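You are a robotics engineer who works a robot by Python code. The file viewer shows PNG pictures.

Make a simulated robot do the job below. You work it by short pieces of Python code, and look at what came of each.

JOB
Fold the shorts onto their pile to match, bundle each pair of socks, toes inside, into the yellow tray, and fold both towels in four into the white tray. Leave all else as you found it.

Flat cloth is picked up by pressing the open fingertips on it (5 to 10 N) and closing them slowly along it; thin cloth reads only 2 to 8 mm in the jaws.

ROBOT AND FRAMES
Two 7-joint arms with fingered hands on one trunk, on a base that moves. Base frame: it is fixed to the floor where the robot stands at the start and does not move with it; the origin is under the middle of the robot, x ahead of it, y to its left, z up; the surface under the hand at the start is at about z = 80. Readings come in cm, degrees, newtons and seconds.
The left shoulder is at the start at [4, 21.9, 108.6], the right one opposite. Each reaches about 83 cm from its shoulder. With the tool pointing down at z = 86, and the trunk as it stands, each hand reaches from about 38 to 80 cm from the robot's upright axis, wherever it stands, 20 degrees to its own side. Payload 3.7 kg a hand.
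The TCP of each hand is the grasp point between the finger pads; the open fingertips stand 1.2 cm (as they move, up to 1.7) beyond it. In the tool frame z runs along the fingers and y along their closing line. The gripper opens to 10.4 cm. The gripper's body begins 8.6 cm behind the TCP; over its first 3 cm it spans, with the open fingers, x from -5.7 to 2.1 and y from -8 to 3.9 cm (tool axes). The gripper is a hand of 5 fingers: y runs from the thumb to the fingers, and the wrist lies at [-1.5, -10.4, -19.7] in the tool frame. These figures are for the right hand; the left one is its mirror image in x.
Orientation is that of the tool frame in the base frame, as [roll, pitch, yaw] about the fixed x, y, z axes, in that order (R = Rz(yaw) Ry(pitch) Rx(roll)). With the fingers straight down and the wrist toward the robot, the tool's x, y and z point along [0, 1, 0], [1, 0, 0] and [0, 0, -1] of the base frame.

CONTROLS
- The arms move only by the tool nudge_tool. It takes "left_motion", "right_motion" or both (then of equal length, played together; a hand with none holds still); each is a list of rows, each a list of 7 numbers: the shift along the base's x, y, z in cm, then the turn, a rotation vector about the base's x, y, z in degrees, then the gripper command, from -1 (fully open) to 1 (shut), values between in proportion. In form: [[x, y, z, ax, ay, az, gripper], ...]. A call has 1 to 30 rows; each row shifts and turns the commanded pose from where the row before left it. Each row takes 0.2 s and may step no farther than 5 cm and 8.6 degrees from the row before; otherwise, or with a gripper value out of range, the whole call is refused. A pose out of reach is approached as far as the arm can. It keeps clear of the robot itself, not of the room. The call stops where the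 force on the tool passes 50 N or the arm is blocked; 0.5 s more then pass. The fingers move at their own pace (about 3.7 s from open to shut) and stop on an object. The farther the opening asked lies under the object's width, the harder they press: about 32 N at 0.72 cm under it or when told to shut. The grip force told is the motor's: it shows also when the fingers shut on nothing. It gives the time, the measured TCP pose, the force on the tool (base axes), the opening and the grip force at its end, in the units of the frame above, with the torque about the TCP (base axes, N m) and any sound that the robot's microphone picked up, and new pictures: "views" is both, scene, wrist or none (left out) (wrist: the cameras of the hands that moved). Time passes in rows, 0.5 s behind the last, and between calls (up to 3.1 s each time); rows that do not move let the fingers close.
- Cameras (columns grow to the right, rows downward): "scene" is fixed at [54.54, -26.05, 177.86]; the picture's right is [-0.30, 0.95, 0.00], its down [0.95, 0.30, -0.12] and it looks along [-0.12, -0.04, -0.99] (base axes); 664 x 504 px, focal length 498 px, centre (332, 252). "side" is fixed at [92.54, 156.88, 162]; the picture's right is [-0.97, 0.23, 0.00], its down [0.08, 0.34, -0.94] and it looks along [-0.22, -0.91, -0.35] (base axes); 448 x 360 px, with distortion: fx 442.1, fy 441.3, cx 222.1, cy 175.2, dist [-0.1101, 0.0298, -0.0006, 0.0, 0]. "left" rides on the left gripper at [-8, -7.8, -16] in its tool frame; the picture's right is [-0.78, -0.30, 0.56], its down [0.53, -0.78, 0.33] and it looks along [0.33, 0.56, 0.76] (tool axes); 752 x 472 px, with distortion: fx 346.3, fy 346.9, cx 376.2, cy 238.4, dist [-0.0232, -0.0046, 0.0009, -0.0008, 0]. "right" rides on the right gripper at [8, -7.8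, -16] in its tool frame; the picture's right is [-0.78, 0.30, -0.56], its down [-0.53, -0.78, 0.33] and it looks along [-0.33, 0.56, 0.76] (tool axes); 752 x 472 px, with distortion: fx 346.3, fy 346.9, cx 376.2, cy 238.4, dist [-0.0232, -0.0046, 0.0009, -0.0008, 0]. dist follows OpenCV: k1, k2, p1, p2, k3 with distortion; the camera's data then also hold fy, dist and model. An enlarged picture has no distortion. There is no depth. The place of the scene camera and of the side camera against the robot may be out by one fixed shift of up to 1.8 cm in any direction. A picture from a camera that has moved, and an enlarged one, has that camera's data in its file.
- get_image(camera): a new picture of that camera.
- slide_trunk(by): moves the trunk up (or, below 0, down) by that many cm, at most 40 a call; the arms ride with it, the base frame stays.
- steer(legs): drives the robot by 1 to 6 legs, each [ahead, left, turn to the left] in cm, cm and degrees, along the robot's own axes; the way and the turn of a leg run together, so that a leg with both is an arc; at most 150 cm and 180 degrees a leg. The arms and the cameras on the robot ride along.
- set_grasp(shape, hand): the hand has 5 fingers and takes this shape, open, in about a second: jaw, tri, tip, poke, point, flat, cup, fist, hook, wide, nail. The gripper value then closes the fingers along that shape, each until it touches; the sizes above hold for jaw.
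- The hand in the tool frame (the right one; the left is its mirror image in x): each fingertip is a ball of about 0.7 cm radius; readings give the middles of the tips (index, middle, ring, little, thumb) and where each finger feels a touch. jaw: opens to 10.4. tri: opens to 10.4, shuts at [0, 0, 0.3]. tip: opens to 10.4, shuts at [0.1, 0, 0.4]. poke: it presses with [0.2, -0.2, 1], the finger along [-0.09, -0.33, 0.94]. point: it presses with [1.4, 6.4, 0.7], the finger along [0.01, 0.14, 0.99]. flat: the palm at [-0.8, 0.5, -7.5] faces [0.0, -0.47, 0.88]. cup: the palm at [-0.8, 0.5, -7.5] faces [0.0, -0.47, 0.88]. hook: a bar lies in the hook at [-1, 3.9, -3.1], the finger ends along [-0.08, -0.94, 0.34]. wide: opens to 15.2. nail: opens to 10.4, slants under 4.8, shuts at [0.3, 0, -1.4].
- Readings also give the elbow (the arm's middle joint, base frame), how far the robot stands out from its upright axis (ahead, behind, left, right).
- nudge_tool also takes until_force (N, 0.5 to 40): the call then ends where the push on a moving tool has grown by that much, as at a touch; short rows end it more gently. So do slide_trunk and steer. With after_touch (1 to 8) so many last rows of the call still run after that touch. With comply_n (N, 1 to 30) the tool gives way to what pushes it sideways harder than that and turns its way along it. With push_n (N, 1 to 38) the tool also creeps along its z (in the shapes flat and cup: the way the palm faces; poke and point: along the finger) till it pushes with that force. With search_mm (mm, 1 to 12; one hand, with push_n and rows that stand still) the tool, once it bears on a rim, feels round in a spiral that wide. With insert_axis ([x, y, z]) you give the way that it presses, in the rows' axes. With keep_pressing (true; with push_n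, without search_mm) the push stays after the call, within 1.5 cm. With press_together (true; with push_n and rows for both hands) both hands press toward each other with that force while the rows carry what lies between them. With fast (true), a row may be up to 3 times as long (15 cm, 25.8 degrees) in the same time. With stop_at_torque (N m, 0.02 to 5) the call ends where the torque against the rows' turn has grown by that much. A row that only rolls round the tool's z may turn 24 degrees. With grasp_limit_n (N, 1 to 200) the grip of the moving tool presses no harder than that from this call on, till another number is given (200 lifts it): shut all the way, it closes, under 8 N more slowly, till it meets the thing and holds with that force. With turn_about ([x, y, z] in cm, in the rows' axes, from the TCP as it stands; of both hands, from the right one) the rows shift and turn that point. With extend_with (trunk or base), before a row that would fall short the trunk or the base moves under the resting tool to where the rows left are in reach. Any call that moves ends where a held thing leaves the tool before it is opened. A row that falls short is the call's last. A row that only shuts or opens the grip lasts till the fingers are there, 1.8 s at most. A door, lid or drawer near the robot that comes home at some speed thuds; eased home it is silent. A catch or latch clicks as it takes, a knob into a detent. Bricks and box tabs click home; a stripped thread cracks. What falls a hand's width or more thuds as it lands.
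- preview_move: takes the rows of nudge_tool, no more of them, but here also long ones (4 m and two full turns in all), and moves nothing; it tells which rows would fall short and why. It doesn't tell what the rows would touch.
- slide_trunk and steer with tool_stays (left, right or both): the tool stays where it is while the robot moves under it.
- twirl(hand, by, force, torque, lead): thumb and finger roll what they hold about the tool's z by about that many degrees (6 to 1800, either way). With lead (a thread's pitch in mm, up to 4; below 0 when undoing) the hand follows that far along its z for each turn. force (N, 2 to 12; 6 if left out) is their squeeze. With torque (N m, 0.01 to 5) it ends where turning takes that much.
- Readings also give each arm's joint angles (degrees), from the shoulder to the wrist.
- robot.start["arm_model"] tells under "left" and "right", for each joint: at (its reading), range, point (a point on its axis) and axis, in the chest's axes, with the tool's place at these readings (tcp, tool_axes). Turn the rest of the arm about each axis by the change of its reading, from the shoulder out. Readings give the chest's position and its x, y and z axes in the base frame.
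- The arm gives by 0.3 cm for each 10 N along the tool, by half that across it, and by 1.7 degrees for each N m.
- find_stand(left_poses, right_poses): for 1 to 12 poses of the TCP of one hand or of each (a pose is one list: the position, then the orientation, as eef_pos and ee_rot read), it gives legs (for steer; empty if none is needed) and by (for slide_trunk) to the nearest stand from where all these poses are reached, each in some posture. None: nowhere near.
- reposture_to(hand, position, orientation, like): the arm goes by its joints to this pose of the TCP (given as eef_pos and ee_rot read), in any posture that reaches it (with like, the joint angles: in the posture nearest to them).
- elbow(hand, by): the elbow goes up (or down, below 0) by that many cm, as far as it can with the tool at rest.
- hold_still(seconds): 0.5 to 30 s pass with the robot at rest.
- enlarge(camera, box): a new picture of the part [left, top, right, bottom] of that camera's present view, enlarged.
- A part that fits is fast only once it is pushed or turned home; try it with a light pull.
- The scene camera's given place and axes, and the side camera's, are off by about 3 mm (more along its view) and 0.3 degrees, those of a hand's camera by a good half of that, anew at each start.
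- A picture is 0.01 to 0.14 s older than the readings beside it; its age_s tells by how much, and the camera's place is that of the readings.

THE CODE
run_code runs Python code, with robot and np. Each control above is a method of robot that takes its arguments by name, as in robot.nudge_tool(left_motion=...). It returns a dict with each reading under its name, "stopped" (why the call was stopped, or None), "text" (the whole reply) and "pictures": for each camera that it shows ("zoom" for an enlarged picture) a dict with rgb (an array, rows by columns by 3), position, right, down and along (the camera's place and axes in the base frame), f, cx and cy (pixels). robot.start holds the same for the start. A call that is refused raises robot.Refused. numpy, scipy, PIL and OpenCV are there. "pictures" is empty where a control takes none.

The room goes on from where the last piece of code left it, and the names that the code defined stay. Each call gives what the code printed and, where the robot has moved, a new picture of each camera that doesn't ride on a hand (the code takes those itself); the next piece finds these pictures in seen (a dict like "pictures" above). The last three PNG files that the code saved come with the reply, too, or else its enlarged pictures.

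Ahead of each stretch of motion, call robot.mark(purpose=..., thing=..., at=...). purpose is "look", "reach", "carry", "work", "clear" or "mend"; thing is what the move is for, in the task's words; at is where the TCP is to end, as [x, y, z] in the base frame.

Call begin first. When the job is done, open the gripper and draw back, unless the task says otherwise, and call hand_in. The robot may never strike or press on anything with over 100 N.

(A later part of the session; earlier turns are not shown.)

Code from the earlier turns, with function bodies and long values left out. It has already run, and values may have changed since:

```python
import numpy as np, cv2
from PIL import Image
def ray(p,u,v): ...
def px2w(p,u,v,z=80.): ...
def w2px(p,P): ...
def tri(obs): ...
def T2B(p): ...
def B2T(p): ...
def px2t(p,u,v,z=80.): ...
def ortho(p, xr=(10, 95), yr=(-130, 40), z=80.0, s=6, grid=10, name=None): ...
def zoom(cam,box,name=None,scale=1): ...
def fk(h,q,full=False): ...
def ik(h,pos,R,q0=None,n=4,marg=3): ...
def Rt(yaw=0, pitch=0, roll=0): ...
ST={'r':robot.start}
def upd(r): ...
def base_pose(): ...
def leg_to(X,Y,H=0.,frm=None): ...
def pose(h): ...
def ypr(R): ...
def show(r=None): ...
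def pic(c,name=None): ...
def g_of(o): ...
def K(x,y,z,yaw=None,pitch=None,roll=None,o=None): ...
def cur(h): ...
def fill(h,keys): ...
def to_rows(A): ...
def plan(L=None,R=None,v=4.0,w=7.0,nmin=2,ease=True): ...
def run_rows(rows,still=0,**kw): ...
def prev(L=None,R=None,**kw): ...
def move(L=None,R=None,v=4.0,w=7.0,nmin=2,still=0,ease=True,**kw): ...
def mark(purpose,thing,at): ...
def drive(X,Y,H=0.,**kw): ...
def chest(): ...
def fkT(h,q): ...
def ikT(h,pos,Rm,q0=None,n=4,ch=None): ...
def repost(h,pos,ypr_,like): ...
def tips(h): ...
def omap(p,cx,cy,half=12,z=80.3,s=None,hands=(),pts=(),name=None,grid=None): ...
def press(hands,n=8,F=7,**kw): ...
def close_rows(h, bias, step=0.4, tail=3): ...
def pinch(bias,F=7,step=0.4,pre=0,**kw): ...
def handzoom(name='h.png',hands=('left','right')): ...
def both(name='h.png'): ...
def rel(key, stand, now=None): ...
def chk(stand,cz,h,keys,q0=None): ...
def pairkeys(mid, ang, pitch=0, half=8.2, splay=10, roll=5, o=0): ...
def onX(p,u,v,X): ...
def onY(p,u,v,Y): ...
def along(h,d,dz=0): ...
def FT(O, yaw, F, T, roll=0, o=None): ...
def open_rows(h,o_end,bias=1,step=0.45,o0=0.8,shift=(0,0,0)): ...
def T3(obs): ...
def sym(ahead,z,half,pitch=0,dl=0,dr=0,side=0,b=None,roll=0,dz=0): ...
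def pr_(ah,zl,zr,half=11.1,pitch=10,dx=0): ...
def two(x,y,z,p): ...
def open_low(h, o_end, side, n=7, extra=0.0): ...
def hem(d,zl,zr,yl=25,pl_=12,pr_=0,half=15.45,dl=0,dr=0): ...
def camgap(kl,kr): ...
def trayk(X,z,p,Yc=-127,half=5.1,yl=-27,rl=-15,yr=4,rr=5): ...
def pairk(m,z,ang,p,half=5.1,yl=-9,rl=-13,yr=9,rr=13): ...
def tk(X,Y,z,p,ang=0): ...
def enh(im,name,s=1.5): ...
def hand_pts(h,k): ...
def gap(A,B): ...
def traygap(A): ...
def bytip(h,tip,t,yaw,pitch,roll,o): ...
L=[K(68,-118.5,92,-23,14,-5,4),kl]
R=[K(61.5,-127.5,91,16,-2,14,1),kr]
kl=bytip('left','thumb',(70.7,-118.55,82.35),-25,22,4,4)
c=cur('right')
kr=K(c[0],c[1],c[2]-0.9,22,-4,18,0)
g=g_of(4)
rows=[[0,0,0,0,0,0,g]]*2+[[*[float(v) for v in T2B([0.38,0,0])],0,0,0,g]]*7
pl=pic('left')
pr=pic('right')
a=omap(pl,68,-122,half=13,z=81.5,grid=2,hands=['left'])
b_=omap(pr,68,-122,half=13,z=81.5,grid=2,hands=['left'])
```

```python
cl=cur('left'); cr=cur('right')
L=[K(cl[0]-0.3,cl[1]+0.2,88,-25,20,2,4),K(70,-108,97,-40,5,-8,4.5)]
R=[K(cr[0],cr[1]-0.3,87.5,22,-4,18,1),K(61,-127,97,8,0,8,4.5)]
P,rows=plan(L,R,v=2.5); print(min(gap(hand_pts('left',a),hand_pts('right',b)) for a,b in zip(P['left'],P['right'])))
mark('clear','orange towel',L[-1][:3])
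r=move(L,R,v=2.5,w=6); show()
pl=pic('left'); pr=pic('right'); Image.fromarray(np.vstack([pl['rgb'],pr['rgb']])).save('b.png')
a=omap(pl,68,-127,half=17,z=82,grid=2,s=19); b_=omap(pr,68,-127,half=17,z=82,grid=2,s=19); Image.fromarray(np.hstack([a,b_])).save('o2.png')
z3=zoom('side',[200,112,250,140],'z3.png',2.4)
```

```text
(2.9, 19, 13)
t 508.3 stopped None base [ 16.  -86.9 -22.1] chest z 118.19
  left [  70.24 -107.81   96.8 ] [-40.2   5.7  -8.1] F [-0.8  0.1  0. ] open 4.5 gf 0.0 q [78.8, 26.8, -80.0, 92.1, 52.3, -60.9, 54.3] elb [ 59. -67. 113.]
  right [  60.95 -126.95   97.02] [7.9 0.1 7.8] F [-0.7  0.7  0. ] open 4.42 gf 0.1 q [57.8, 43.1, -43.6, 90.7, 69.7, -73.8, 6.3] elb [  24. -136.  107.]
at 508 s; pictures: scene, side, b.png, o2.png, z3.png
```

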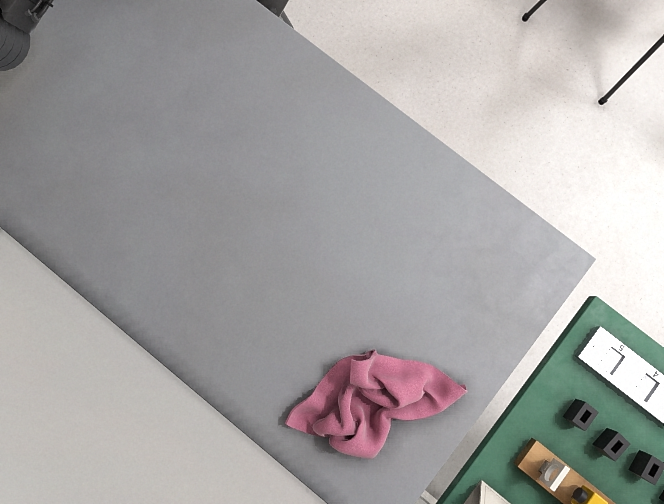

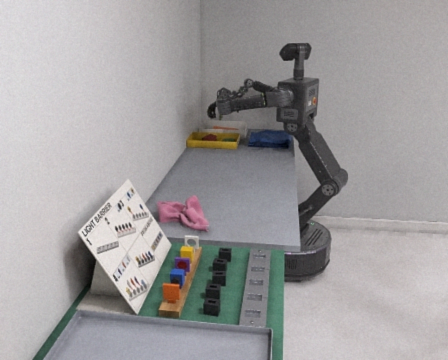

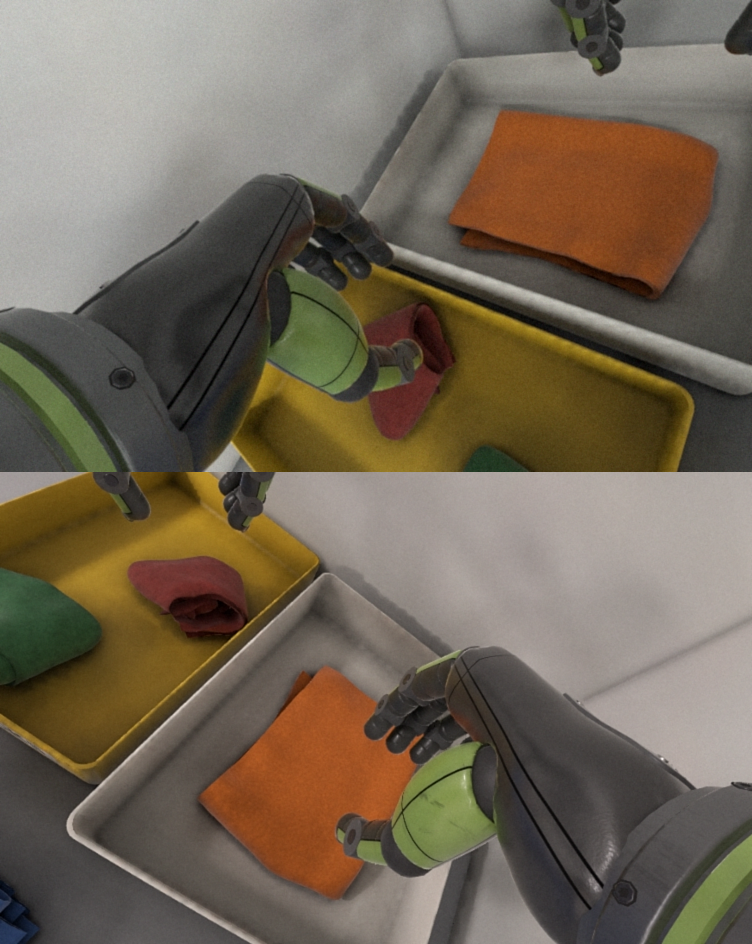

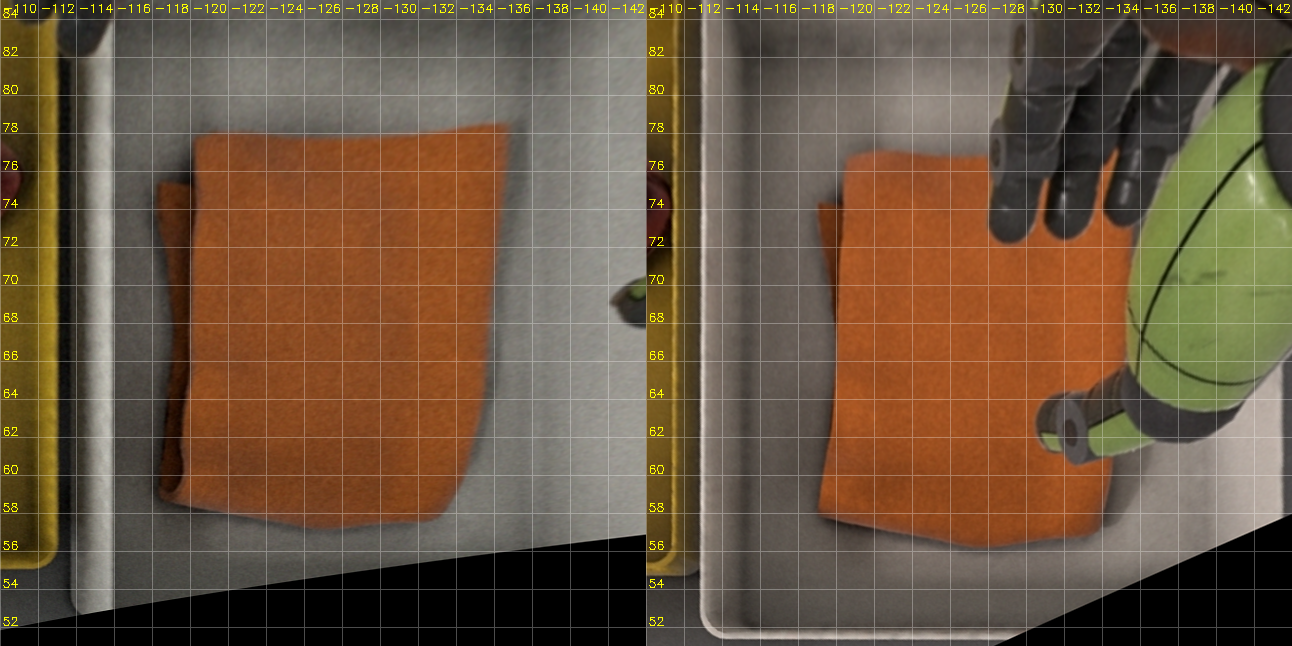

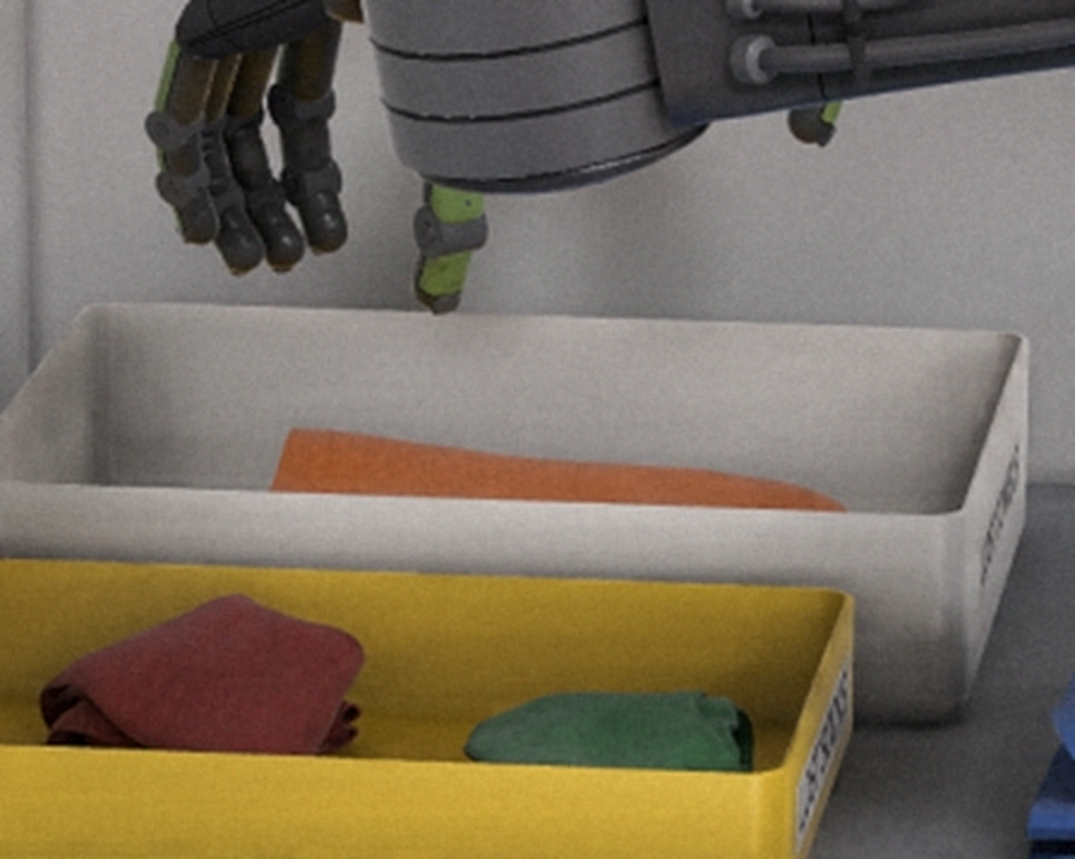

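```python
z1=zoom('left',[435,190,680,310],'z1.png',1.7)
z2=zoom('left',[435,200,530,265],'z2.png',1.4)
```

```text
at 508 s; pictures: z1.png, z2.png
```

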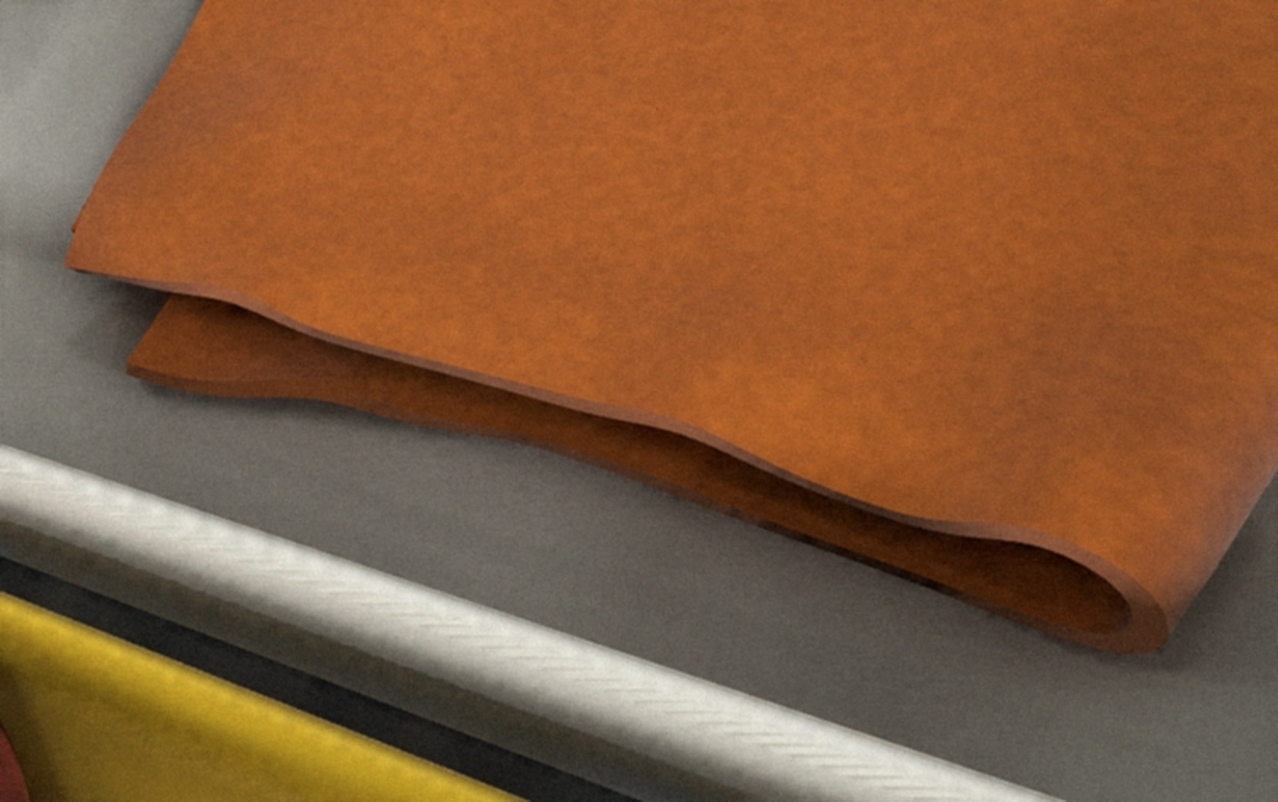

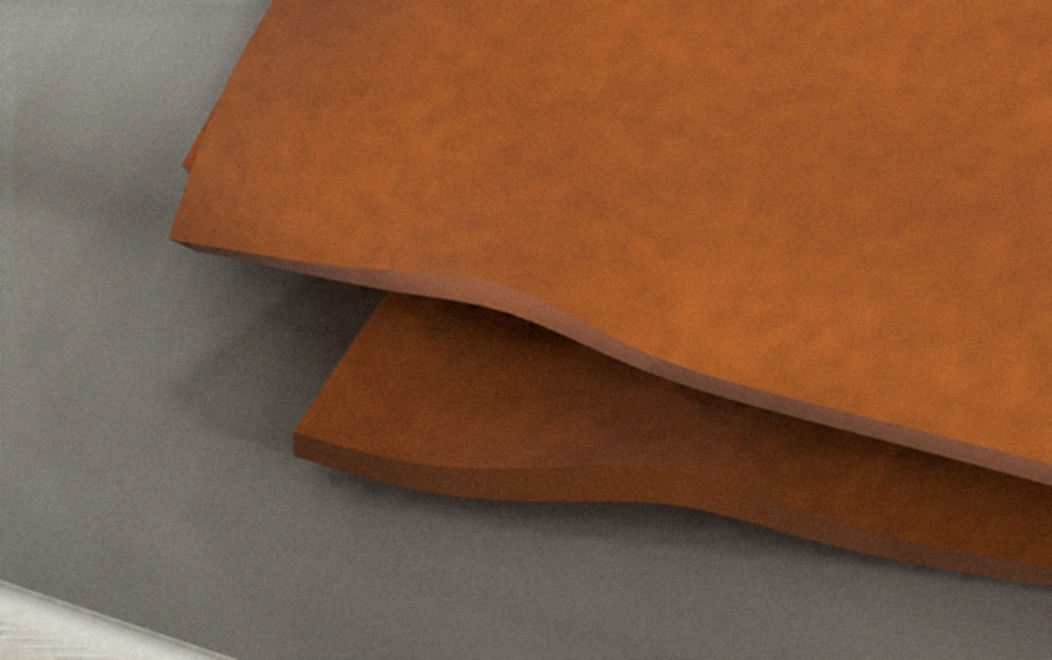

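```python
acc=0
for i in range(4):
    zz=zoom('left',[450,222,670,305]); acc=acc+zz['rgb'].astype(float)
im=acc/4; g_=np.clip((im/140.)**0.6,0,1)*255
I=Image.fromarray(g_.astype(np.uint8)); I.resize((int(I.width*1.8),int(I.height*1.8)),Image.LANCZOS).save('z1.png')
acc=0
for i in range(4):
    zz=zoom('left',[440,100,725,305]); acc=acc+zz['rgb'].astype(float)
enh(acc/4,'z2.png',1.1)
print('C',T3([(pl,460,243),(pr,303,199)]),'B',T3([(pl,449,222),(pr,322,196)]),'farfold',T3([(pl,499,111),(z3,290/2.4,429/2.4)]))
```

```text
C (array([  76., -119.,   80.]), array([0.33, 0.33])) B (array([  77.6, -120.6,   80.9]), array([0.59, 0.59])) farfold (array([  77.7, -135. ,   83.6]), array([0.12, 0.12]))
at 508 s; pictures: z1.png, z2.png
```

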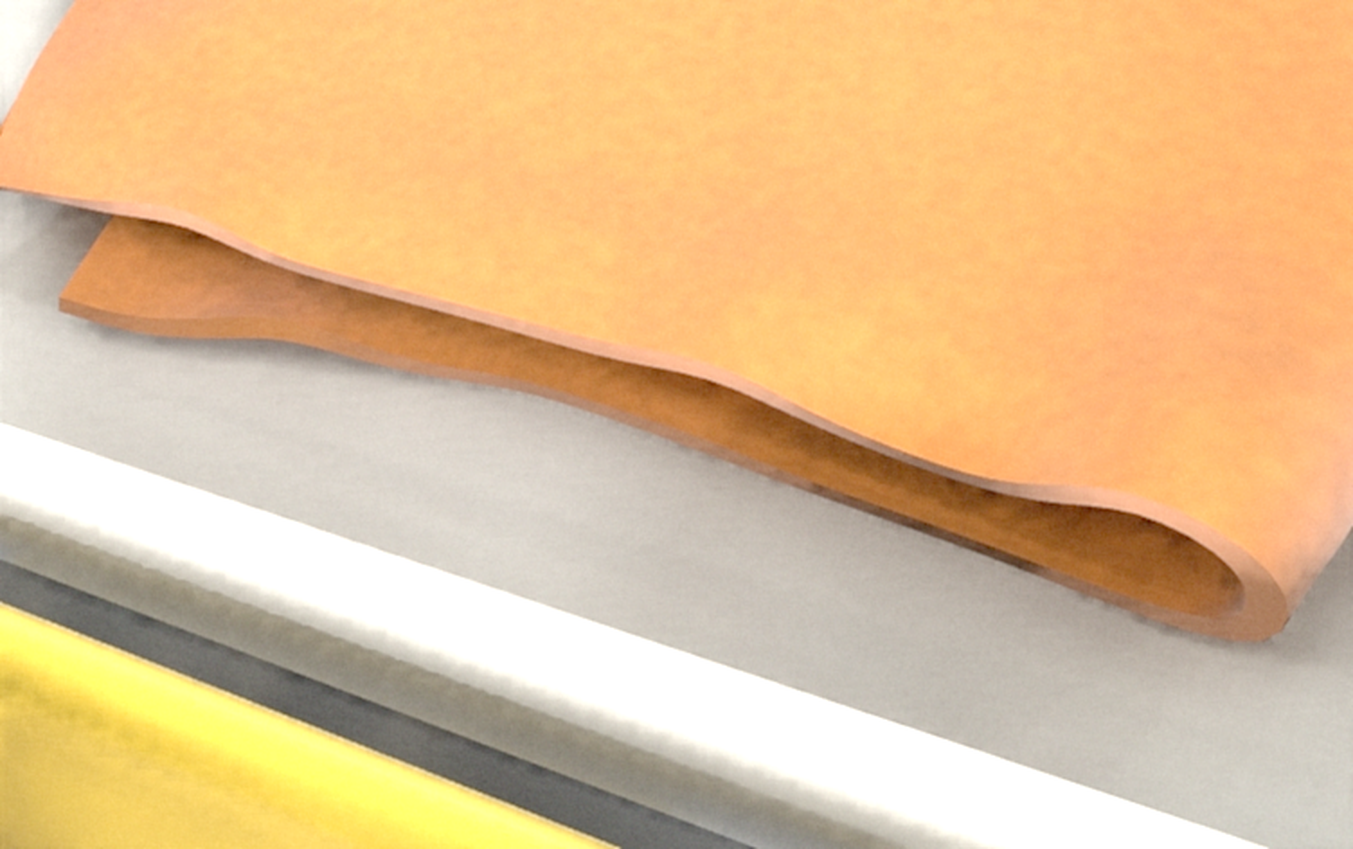

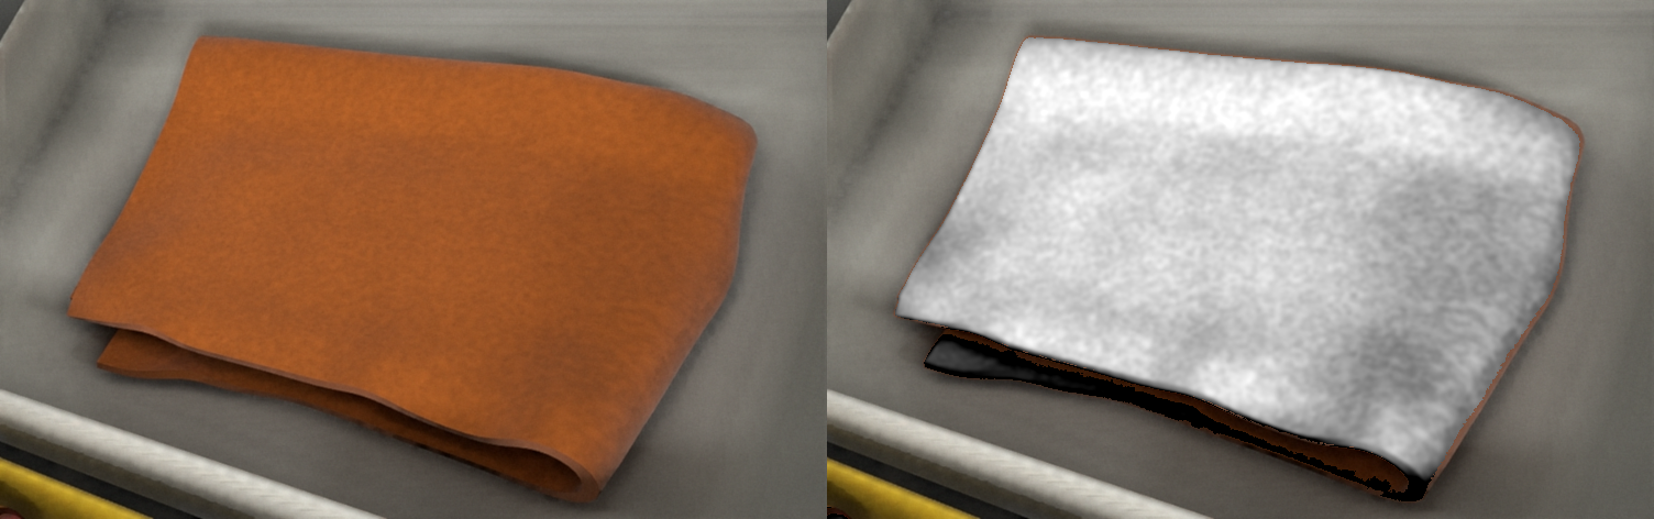

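```python
zp=zoom('scene',[275,335,475,470],'zp.png',1.5)
zs=zoom('side',[152,190,218,236],'zs.png',2)
omap(zp,68,12,half=16,z=81.5,grid=2,name='o1.png')
```

```text
at 508 s; pictures: zp.png, zs.png, o1.png
```

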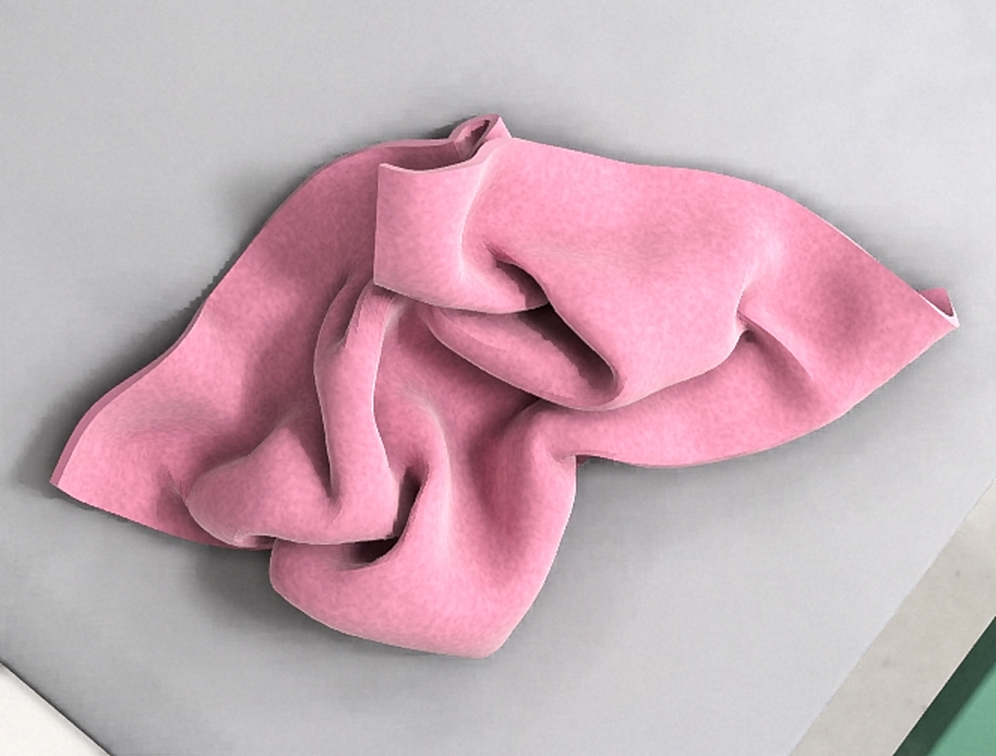

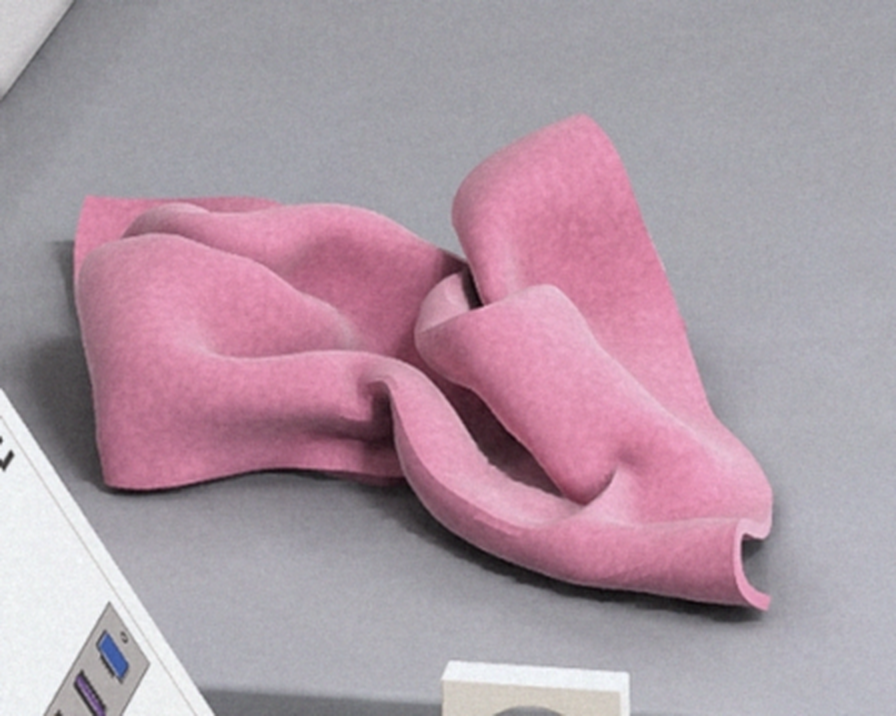

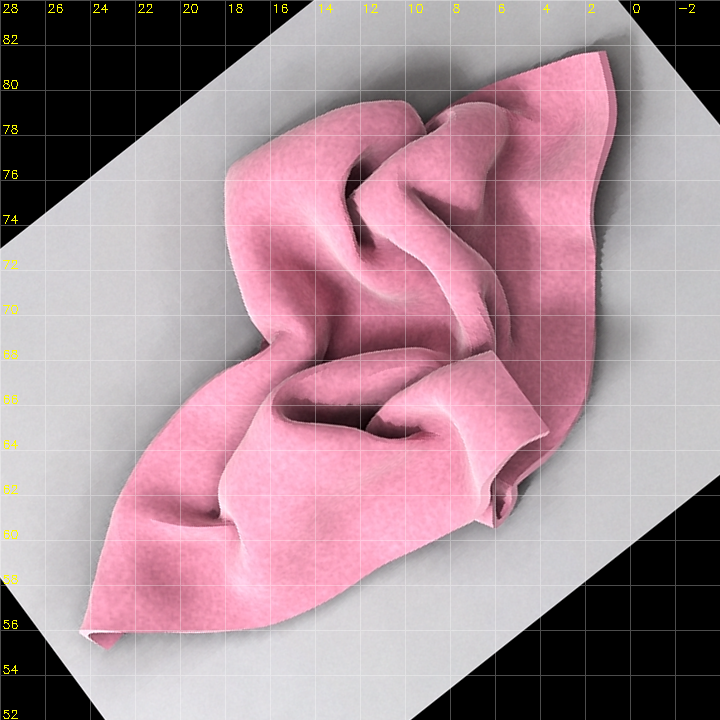

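```python
print('G',T3([(zp,53/1.5,482/1.5),(zs,87/2,197/2)]))
print('crest',T3([(zp,490/1.5,140/1.5),(zs,585/2,115/2)]))
for stand in [(16,-20,35),(16,-24,35),(16,-20,28)]:
    for cz in (118.2,):
        print(stand,cz)
        chk(stand,cz,'right',[K(79.8,2.5,82.3,92,30,0)],[60,30,-60,60,100,-60,-50])
        chk(stand,cz,'left',[K(65.8,5.3,85.5,55,40,0),K(65.8,5.3,85.5,65,30,-10)],[65,10,-90,80,10,-90,90])
```

```text
G (array([82.1,  1.3, 81.7]), array([0.5, 0.5]))
crest (array([63. ,  5.9, 87.8]), array([1.62, 1.62]))
(16, -20, 35) 118.2
right [79.8, 2.5, 82.3, 92, 30, 0] err 0.0 [ 51.  25. -40.  38. 115. -54. -87.] elb [ 58. -32. 101.]
left [65.8, 5.3, 85.5, 55, 40, 0] err 0.0 [ 57. -11. -97.  66. -15. -98. 105.] elb [ 32.   9. 101.]
left [65.8, 5.3, 85.5, 65, 30, -10] err 0.0 [ 56.  -9. -89.  69. -10. -97. 109.] elb [ 32.  10. 101.]
(16, -24, 35) 118.2
right [79.8, 2.5, 82.3, 92, 30, 0] err 0.0 [ 57.  17. -41.  24. 116. -55. -92.] elb [ 58. -31. 103.]
left [65.8, 5.3, 85.5, 55, 40, 0] err 0.0 [  61.   -6. -100.   68.  -10.  -96.  108.] elb [ 32.   8. 103.]
left [65.8, 5.3, 85.5, 65, 30, -10] err 0.0 [ 60.  -4. -92.  71.  -5. -95. 111.] elb [ 31.   9. 102.]
(16, -20, 28) 118.2
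right [79.8, 2.5, 82.3, 92, 30, 0] err 0.16 [  64.    8.  -45.    8.  121.  -61. -102.] elb [ 57. -26. 106.]
left [65.8, 5.3, 85.5, 55, 40, 0] err 0.0 [  58.   -3.  -97.   73.  -12. -104.  107.] elb [ 34.  11. 101.]
left [65.8, 5.3, 85.5, 65, 30, -10] err 0.0 [  57.   -1.  -89.   76.   -8. -103.  112.] elb [ 34.  12. 101.]
at 508 s; pictures: none, as the robot has not moved
```

```python
ps=pic('scene','scene.png'); pd=pic('side','side.png')
c=w2px(ps,T2B(np.array([68,12,82.])))
print(c)
z=zoom('scene',[int(c[0]-95),int(max(0,c[1]-95)),int(min(664,c[0]+95)),int(c[1]+95)])
im=omap(z,68,12,half=18,z=82,grid=2); enh(im,'pink.png',1.2)
```

```text
[376.09521142 401.8142951 ]
at 508 s; pictures: scene.png, side.png, pink.png
```

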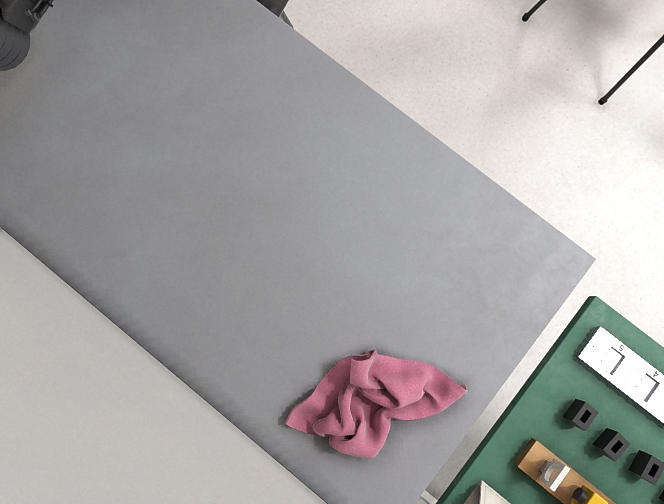

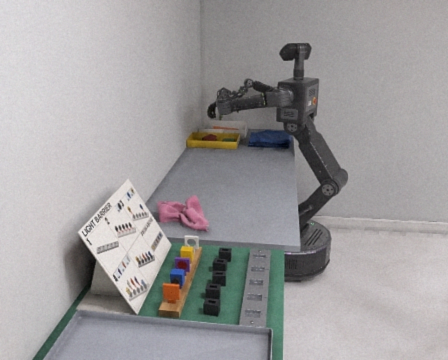

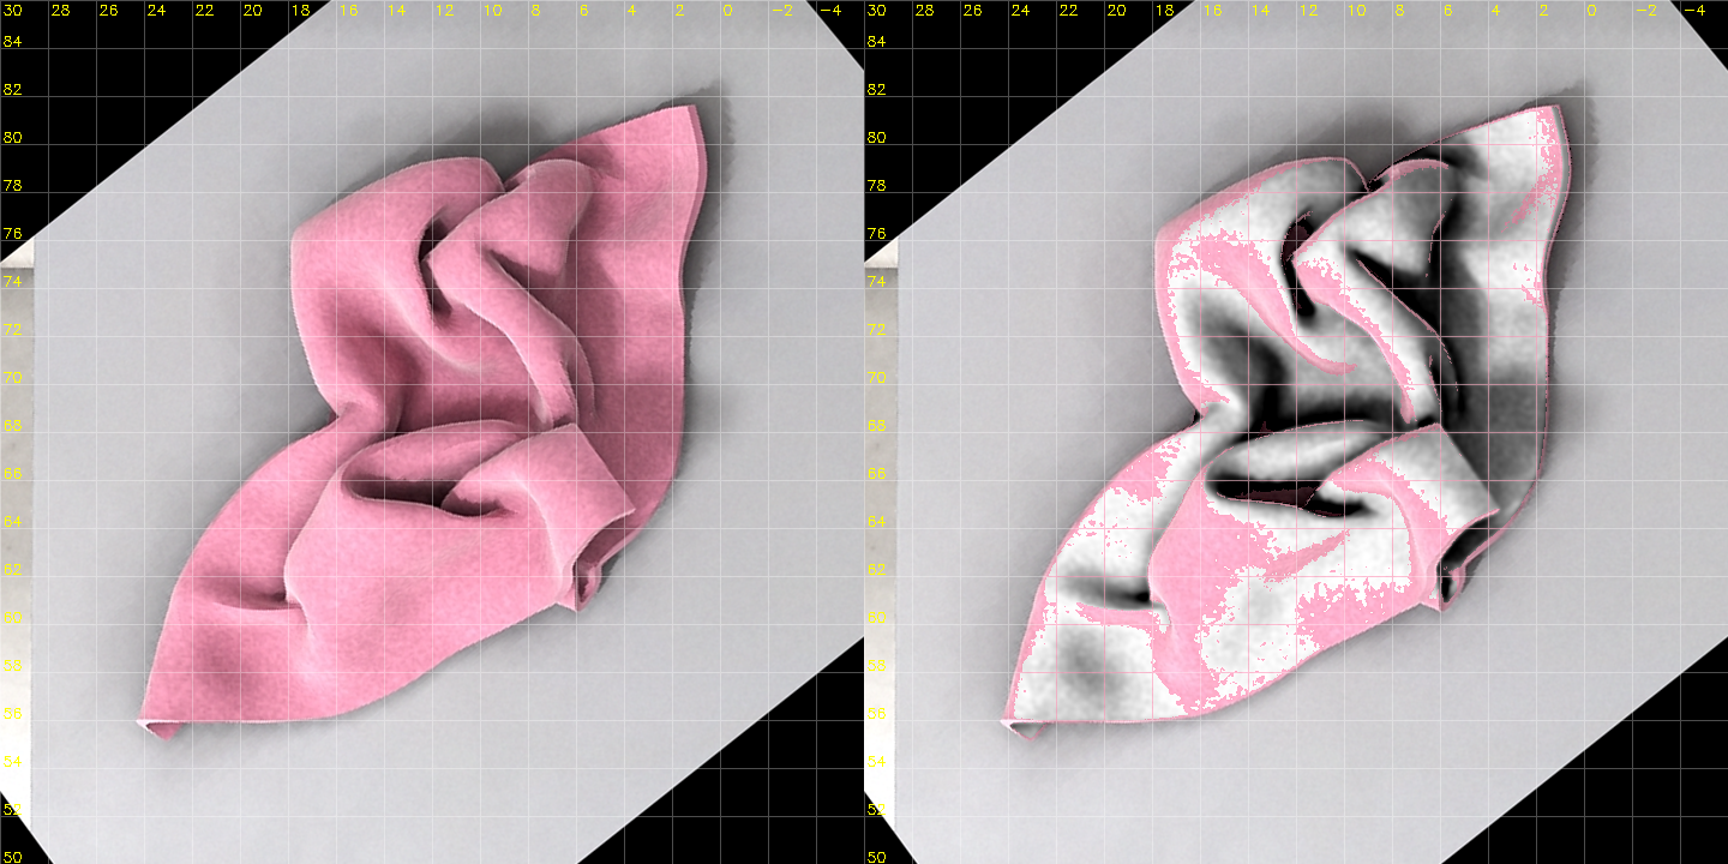

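```python
b=base_pose(); mid=np.array([12.,-54,6.])
legs=[leg_to(*mid),leg_to(16,-20,35,frm=mid)]
print(legs)
# check the arcs' X extent
def arc(frm,leg,n=10):
    out=[];p=np.array(frm[:2],float);h=np.radians(frm[2])
    for i in range(n):
        hh=h+np.radians(leg[2])/n/2
        p=p+np.array([[np.cos(hh),-np.sin(hh)],[np.sin(hh),np.cos(hh)]])@np.array(leg[:2])/n; h+=np.radians(leg[2])/n
        out.append([*p,np.degrees(h)])
    return np.array(out).round(1)
print(arc(b,legs[0])); print(arc(mid,legs[1]))
print(ST['r']['text'][-1500:])
```

```text
[[-8.66, 32.34, 28.1], [15.82, 30.77, 29.0]]
[[ 16.3 -83.6 -19.3]
 [ 16.5 -80.2 -16.5]
 [ 16.5 -76.9 -13.7]
 [ 16.4 -73.5 -10.9]
 [ 16.  -70.2  -8.1]
 [ 15.5 -66.9  -5.2]
 [ 14.9 -63.6  -2.4]
 [ 14.1 -60.4   0.4]
 [ 13.1 -57.2   3.2]
 [ 12.  -54.    6. ]]
[[ 13.2 -50.7   8.9]
 [ 14.2 -47.4  11.8]
 [ 15.  -44.1  14.7]
 [ 15.7 -40.7  17.6]
 [ 16.2 -37.3  20.5]
 [ 16.5 -33.8  23.4]
 [ 16.6 -30.4  26.3]
 [ 16.6 -26.9  29.2]
 [ 16.4 -23.4  32.1]
 [ 16.  -20.   35. ]]
t: 508.3
left_eef_pos: [26.72, -125.87, 96.8]
left_ee_rot: [174.2, 8.1, 27.9]
left_contact_force: [-0.7, 0.4, 0.0]
left_torque: [-0.05, -0.07, 0.06]
left_opening: 4.5
left_gripper_force: 0.0
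left_shape: jaw
left_fingertips: [[-0.51, 2.91, 0.41], [1.09, 2.98, 0.4], [2.75, 2.98, -0.05], [4.26, 3.2, -1.22], [0.13, -3.0, 0.28]]
left_joint angles: [78.8, 26.8, -80.0, 92.1, 52.3, -60.9, 54.3]
left_elbow: [31.1, -84.2, 112.89]
right_eef_pos: [11.16, -140.38, 97.02]
right_ee_rot: [179.9, -7.8, 76.8]
right_contact_force: [-0.4, 0.9, 0.0]
right_torque: [-0.13, -0.07, -0.09]
right_opening: 4.42
right_gripper_force: 0.1
right_shape: jaw
right_fingertips: [[0.58, 2.91, 0.38], [-1.09, 2.97, 0.41], [-2.72, 3.05, -0.01], [-4.29, 3.21, -1.18], [-0.02, -3.0, 0.28]]
right_joint angles: [57.8, 43.1, -43.6, 90.7, 69.7, -73.8, 6.3]
right_elbow: [-26.99, -135.3, 106.61]
left joints allow a turn about the tool's z of: [100.0, -120.0]
right joints allow a turn about the tool's z of: [160.0, -90.0]
trunk travel left (down, up): [-41.9, 5.2]
robot x, y, heading: [-16.35, -86.84, -43.2]
stands out: [64.0, 33.0, 41.0, 51.0]
chest position: [-16.15, -87.35, 118.19]
chest axes: [[0.7306, -0.6828, -0.0029], [0.6828, 0.7306, 0.0008], [0.0016, -0.0026, 1.0]]
at 508 s; pictures: none, as the robot has not moved
```

```python
mid=np.array([10.,-54,6.])
legs=[leg_to(*mid),leg_to(15.5,-20,35,frm=mid)]
print(arc(b,legs[0])[:,0].max(),arc(mid,legs[1])[:,0].max())
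mark('reach','pink towel',(73.5,-3.9,97))
r=upd(robot.steer(legs=legs)); show()
pl=pic('left','l.png'); pr=pic('right','r.png')
```

```text
16.1 15.8
t 513.0 stopped None base [ 15.4 -19.8  35.1] chest z 118.18
  left [62.11 14.23 96.82] [17.   5.4 -8.1] F [-0.6 -0.8  0.1] open 4.5 gf 0.1 q [78.9, 26.8, -80.0, 92.1, 52.5, -61.0, 54.2] elb [ 22.  27. 113.]
  right [73.17 -3.95 96.97] [65.1  0.1  7.8] F [-0.8 -0.3  0. ] open 4.43 gf 0.0 q [57.7, 43.0, -43.6, 90.8, 69.7, -73.8, 6.4] elb [ 60. -40. 107.]
at 513 s; pictures: scene, side, l.png, r.png
```

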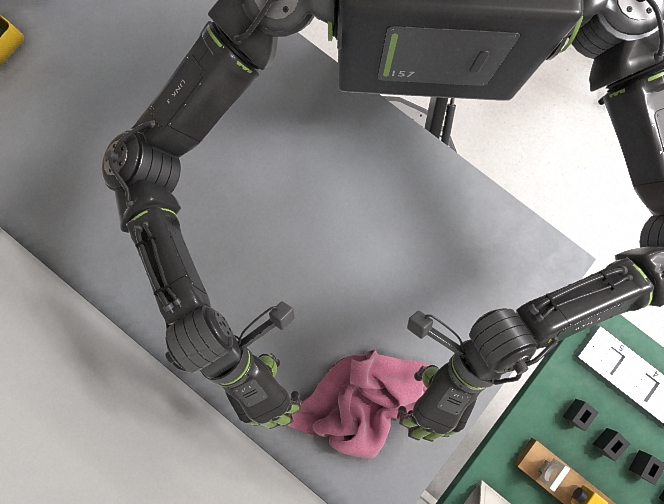

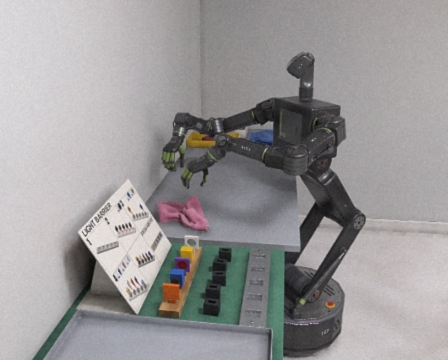

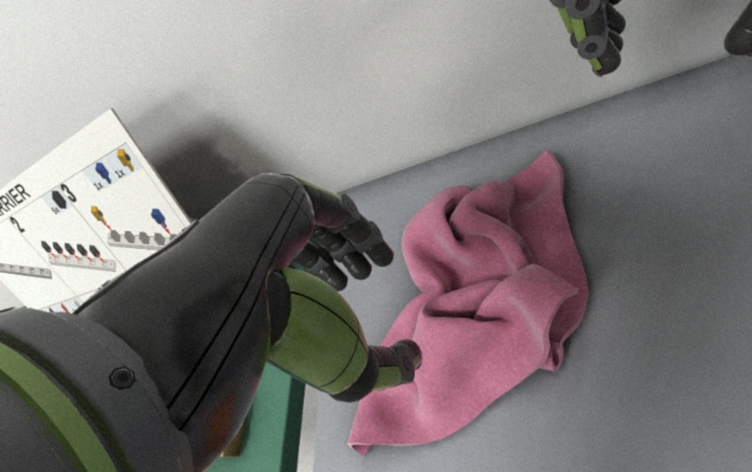

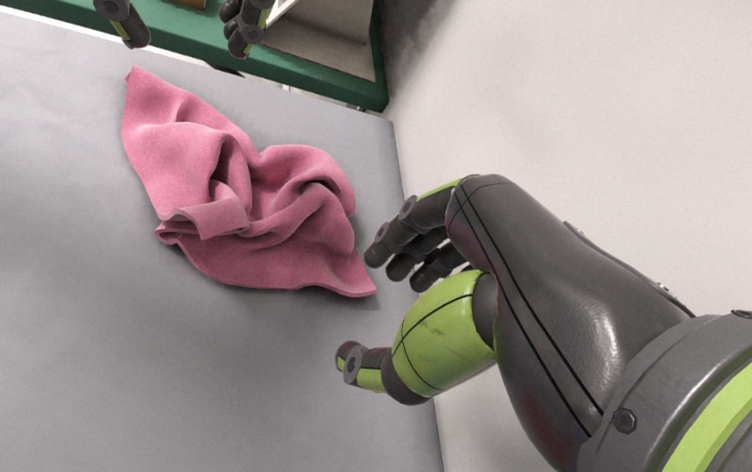

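```python
zr=zoom('right',[135,160,295,300],'zr.png'); zl=zoom('left',[480,240,620,390],'zl.png'); zr2=zoom('right',[240,180,400,320],'zr2.png')
print(zr['rgb'].shape,zl['rgb'].shape)
```

```text
(472, 752, 3) (472, 752, 3)
at 513 s; pictures: zr.png, zl.png, zr2.png
```

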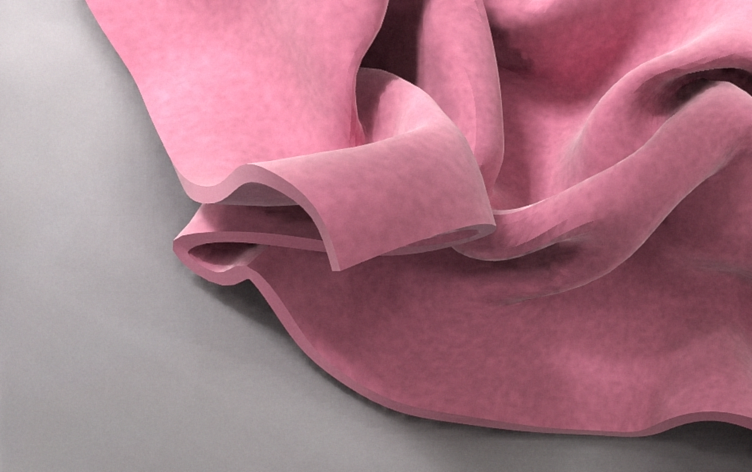

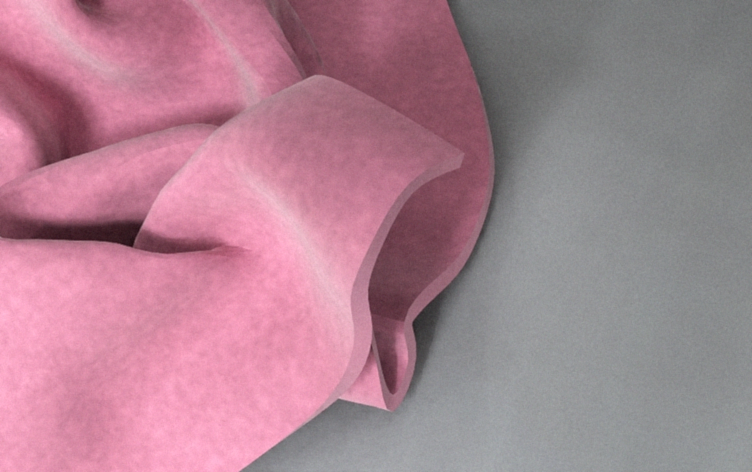

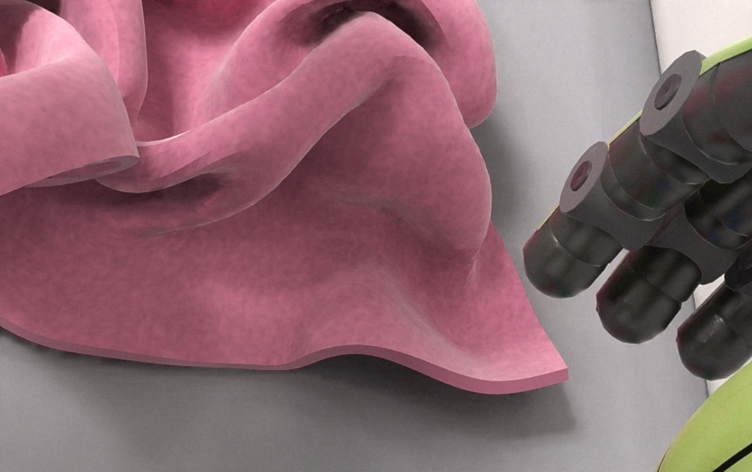

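```python
zl2=zoom('left',[480,135,620,275],'zl2.png')
print('F',T3([(zr,340,269),(zl,463,153)]))
print('bend',T3([(zr,493,225),(zl,318,75)]))
print('loop',T3([(zr,174,243),(zl,392,409)]))
def epi(p1,u,v,p2,zs):
    return [(z,px2t(p1,u,v,z).round(1).tolist(),w2px(p2,px2w(p1,u,v,z)).round(0).tolist()) for z in zs]
for uv in [(250,163),(300,190),(325,222),(200,186),(460,132),(415,247)]:
    print(uv,epi(zr,*uv,zl,[84,85,86,87,88]))
```

```text
F (array([64.8,  3.8, 86.2]), array([0.28, 0.28]))
bend (array([68.3,  6.3, 84.3]), array([0.27, 0.27]))
loop (array([60.6,  6.8, 79.9]), array([0.26, 0.26]))
(250, 163) [(84, [62.2, 7.2, 84.0], [350.0, 318.0]), (85, [62.3, 6.7, 85.0], [369.0, 301.0]), (86, [62.4, 6.1, 86.0], [389.0, 282.0]), (87, [62.5, 5.6, 87.0], [411.0, 262.0]), (88, [62.6, 5.1, 88.0], [435.0, 241.0])]
(300, 190) [(84, [63.4, 6.6, 84.0], [364.0, 266.0]), (85, [63.5, 6.1, 85.0], [382.0, 249.0]), (86, [63.5, 5.6, 86.0], [402.0, 231.0]), (87, [63.6, 5.1, 87.0], [424.0, 211.0]), (88, [63.6, 4.6, 88.0], [447.0, 190.0])]
(325, 222) [(84, [64.1, 5.8, 84.0], [393.0, 235.0]), (85, [64.1, 5.3, 85.0], [411.0, 218.0]), (86, [64.1, 4.8, 86.0], [431.0, 199.0]), (87, [64.2, 4.3, 87.0], [453.0, 180.0]), (88, [64.2, 3.9, 88.0], [476.0, 158.0])]
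(200, 186) [(84, [61.3, 6.4, 84.0], [398.0, 355.0]), (85, [61.4, 5.9, 85.0], [418.0, 338.0]), (86, [61.5, 5.4, 86.0], [439.0, 319.0]), (87, [61.6, 4.9, 87.0], [462.0, 298.0]), (88, [61.7, 4.4, 88.0], [486.0, 276.0])]
(460, 132) [(84, [67.1, 9.0, 84.0], [233.0, 148.0]), (85, [67.0, 8.4, 85.0], [249.0, 132.0]), (86, [67.0, 7.9, 86.0], [267.0, 115.0]), (87, [66.9, 7.3, 87.0], [286.0, 97.0]), (88, [66.8, 6.7, 88.0], [307.0, 78.0])]
(415, 247) [(84, [66.3, 5.4, 84.0], [387.0, 151.0]), (85, [66.2, 4.9, 85.0], [405.0, 134.0]), (86, [66.2, 4.4, 86.0], [425.0, 116.0]), (87, [66.1, 4.0, 87.0], [445.0, 97.0]), (88, [66.1, 3.5, 88.0], [468.0, 76.0])]
at 513 s; pictures: zl2.png
```

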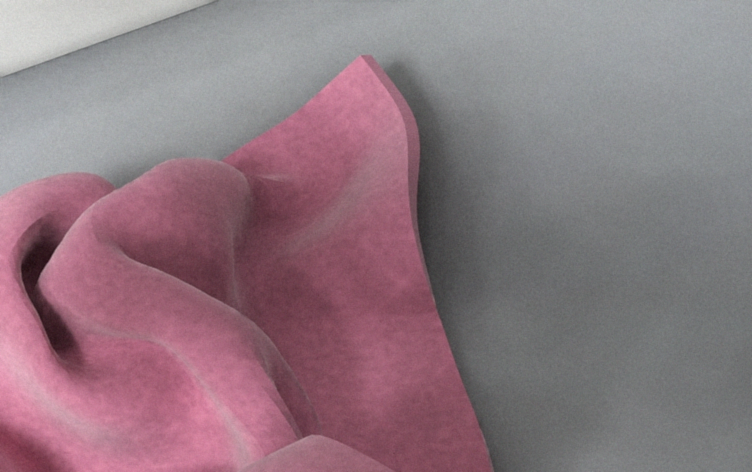

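```python
def sc(X,Y): 
    uv=w2px(z,T2B(np.array([X,Y,82.]))); return (z,uv[0],uv[1])
for nm,s,r_,l_ in [('F',(64.7,3.65),(zr,340,269),(zl,463,153)),('bend',(68.4,6.15),(zr,493,225),(zl,318,75)),('loop',(60.6,5.95),(zr,174,243),(zl,392,409)),('G',(81.6,1.35),(zr2,568,369),(zl2,362,55))]:
    print(nm,'sr',T3([sc(*s),r_]),'sl',T3([sc(*s),l_]),'rl',T3([r_,l_]))
print([B2T(p['position']).round(1) for p in (zr,zl,z)])
c=w2px(pd,T2B(np.array([72,4,83.]))); print(c)
zs=zoom('side',[int(c[0]-38),int(c[1]-30),int(c[0]+38),int(c[1]+30)],'zs.png',2)
```

```text
F sr (array([64.5,  3.2, 86.9]), array([0.06, 0.06])) sl (array([64.7,  3.6, 86.6]), array([0.4, 0.4])) rl (array([64.8,  3.8, 86.2]), array([0.28, 0.28]))
bend sr (array([68.1,  5.8, 84.9]), array([0.05, 0.05])) sl (array([68.2,  6.2, 84.8]), array([0.32, 0.32])) rl (array([68.3,  6.3, 84.3]), array([0.27, 0.27]))
loop sr (array([60.6,  6. , 81.2]), array([0., 0.])) sl (array([60.8,  6.6, 79.4]), array([0.38, 0.38])) rl (array([60.6,  6.8, 79.9]), array([0.26, 0.26]))
G sr (array([81.4,  1.3, 82.8]), array([0.01, 0.01])) sl (array([81.7,  1.8, 82.4]), array([0.52, 0.52])) rl (array([82.5,  2. , 81.2]), array([0.31, 0.31]))
[array([ 64.7,  -8.7, 113.9]), array([ 54.8,   6.1, 112.9]), array([ 60.3,  -4.7, 177.9])]
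[179.76538212 202.38498147]
at 513 s; pictures: zs.png
```

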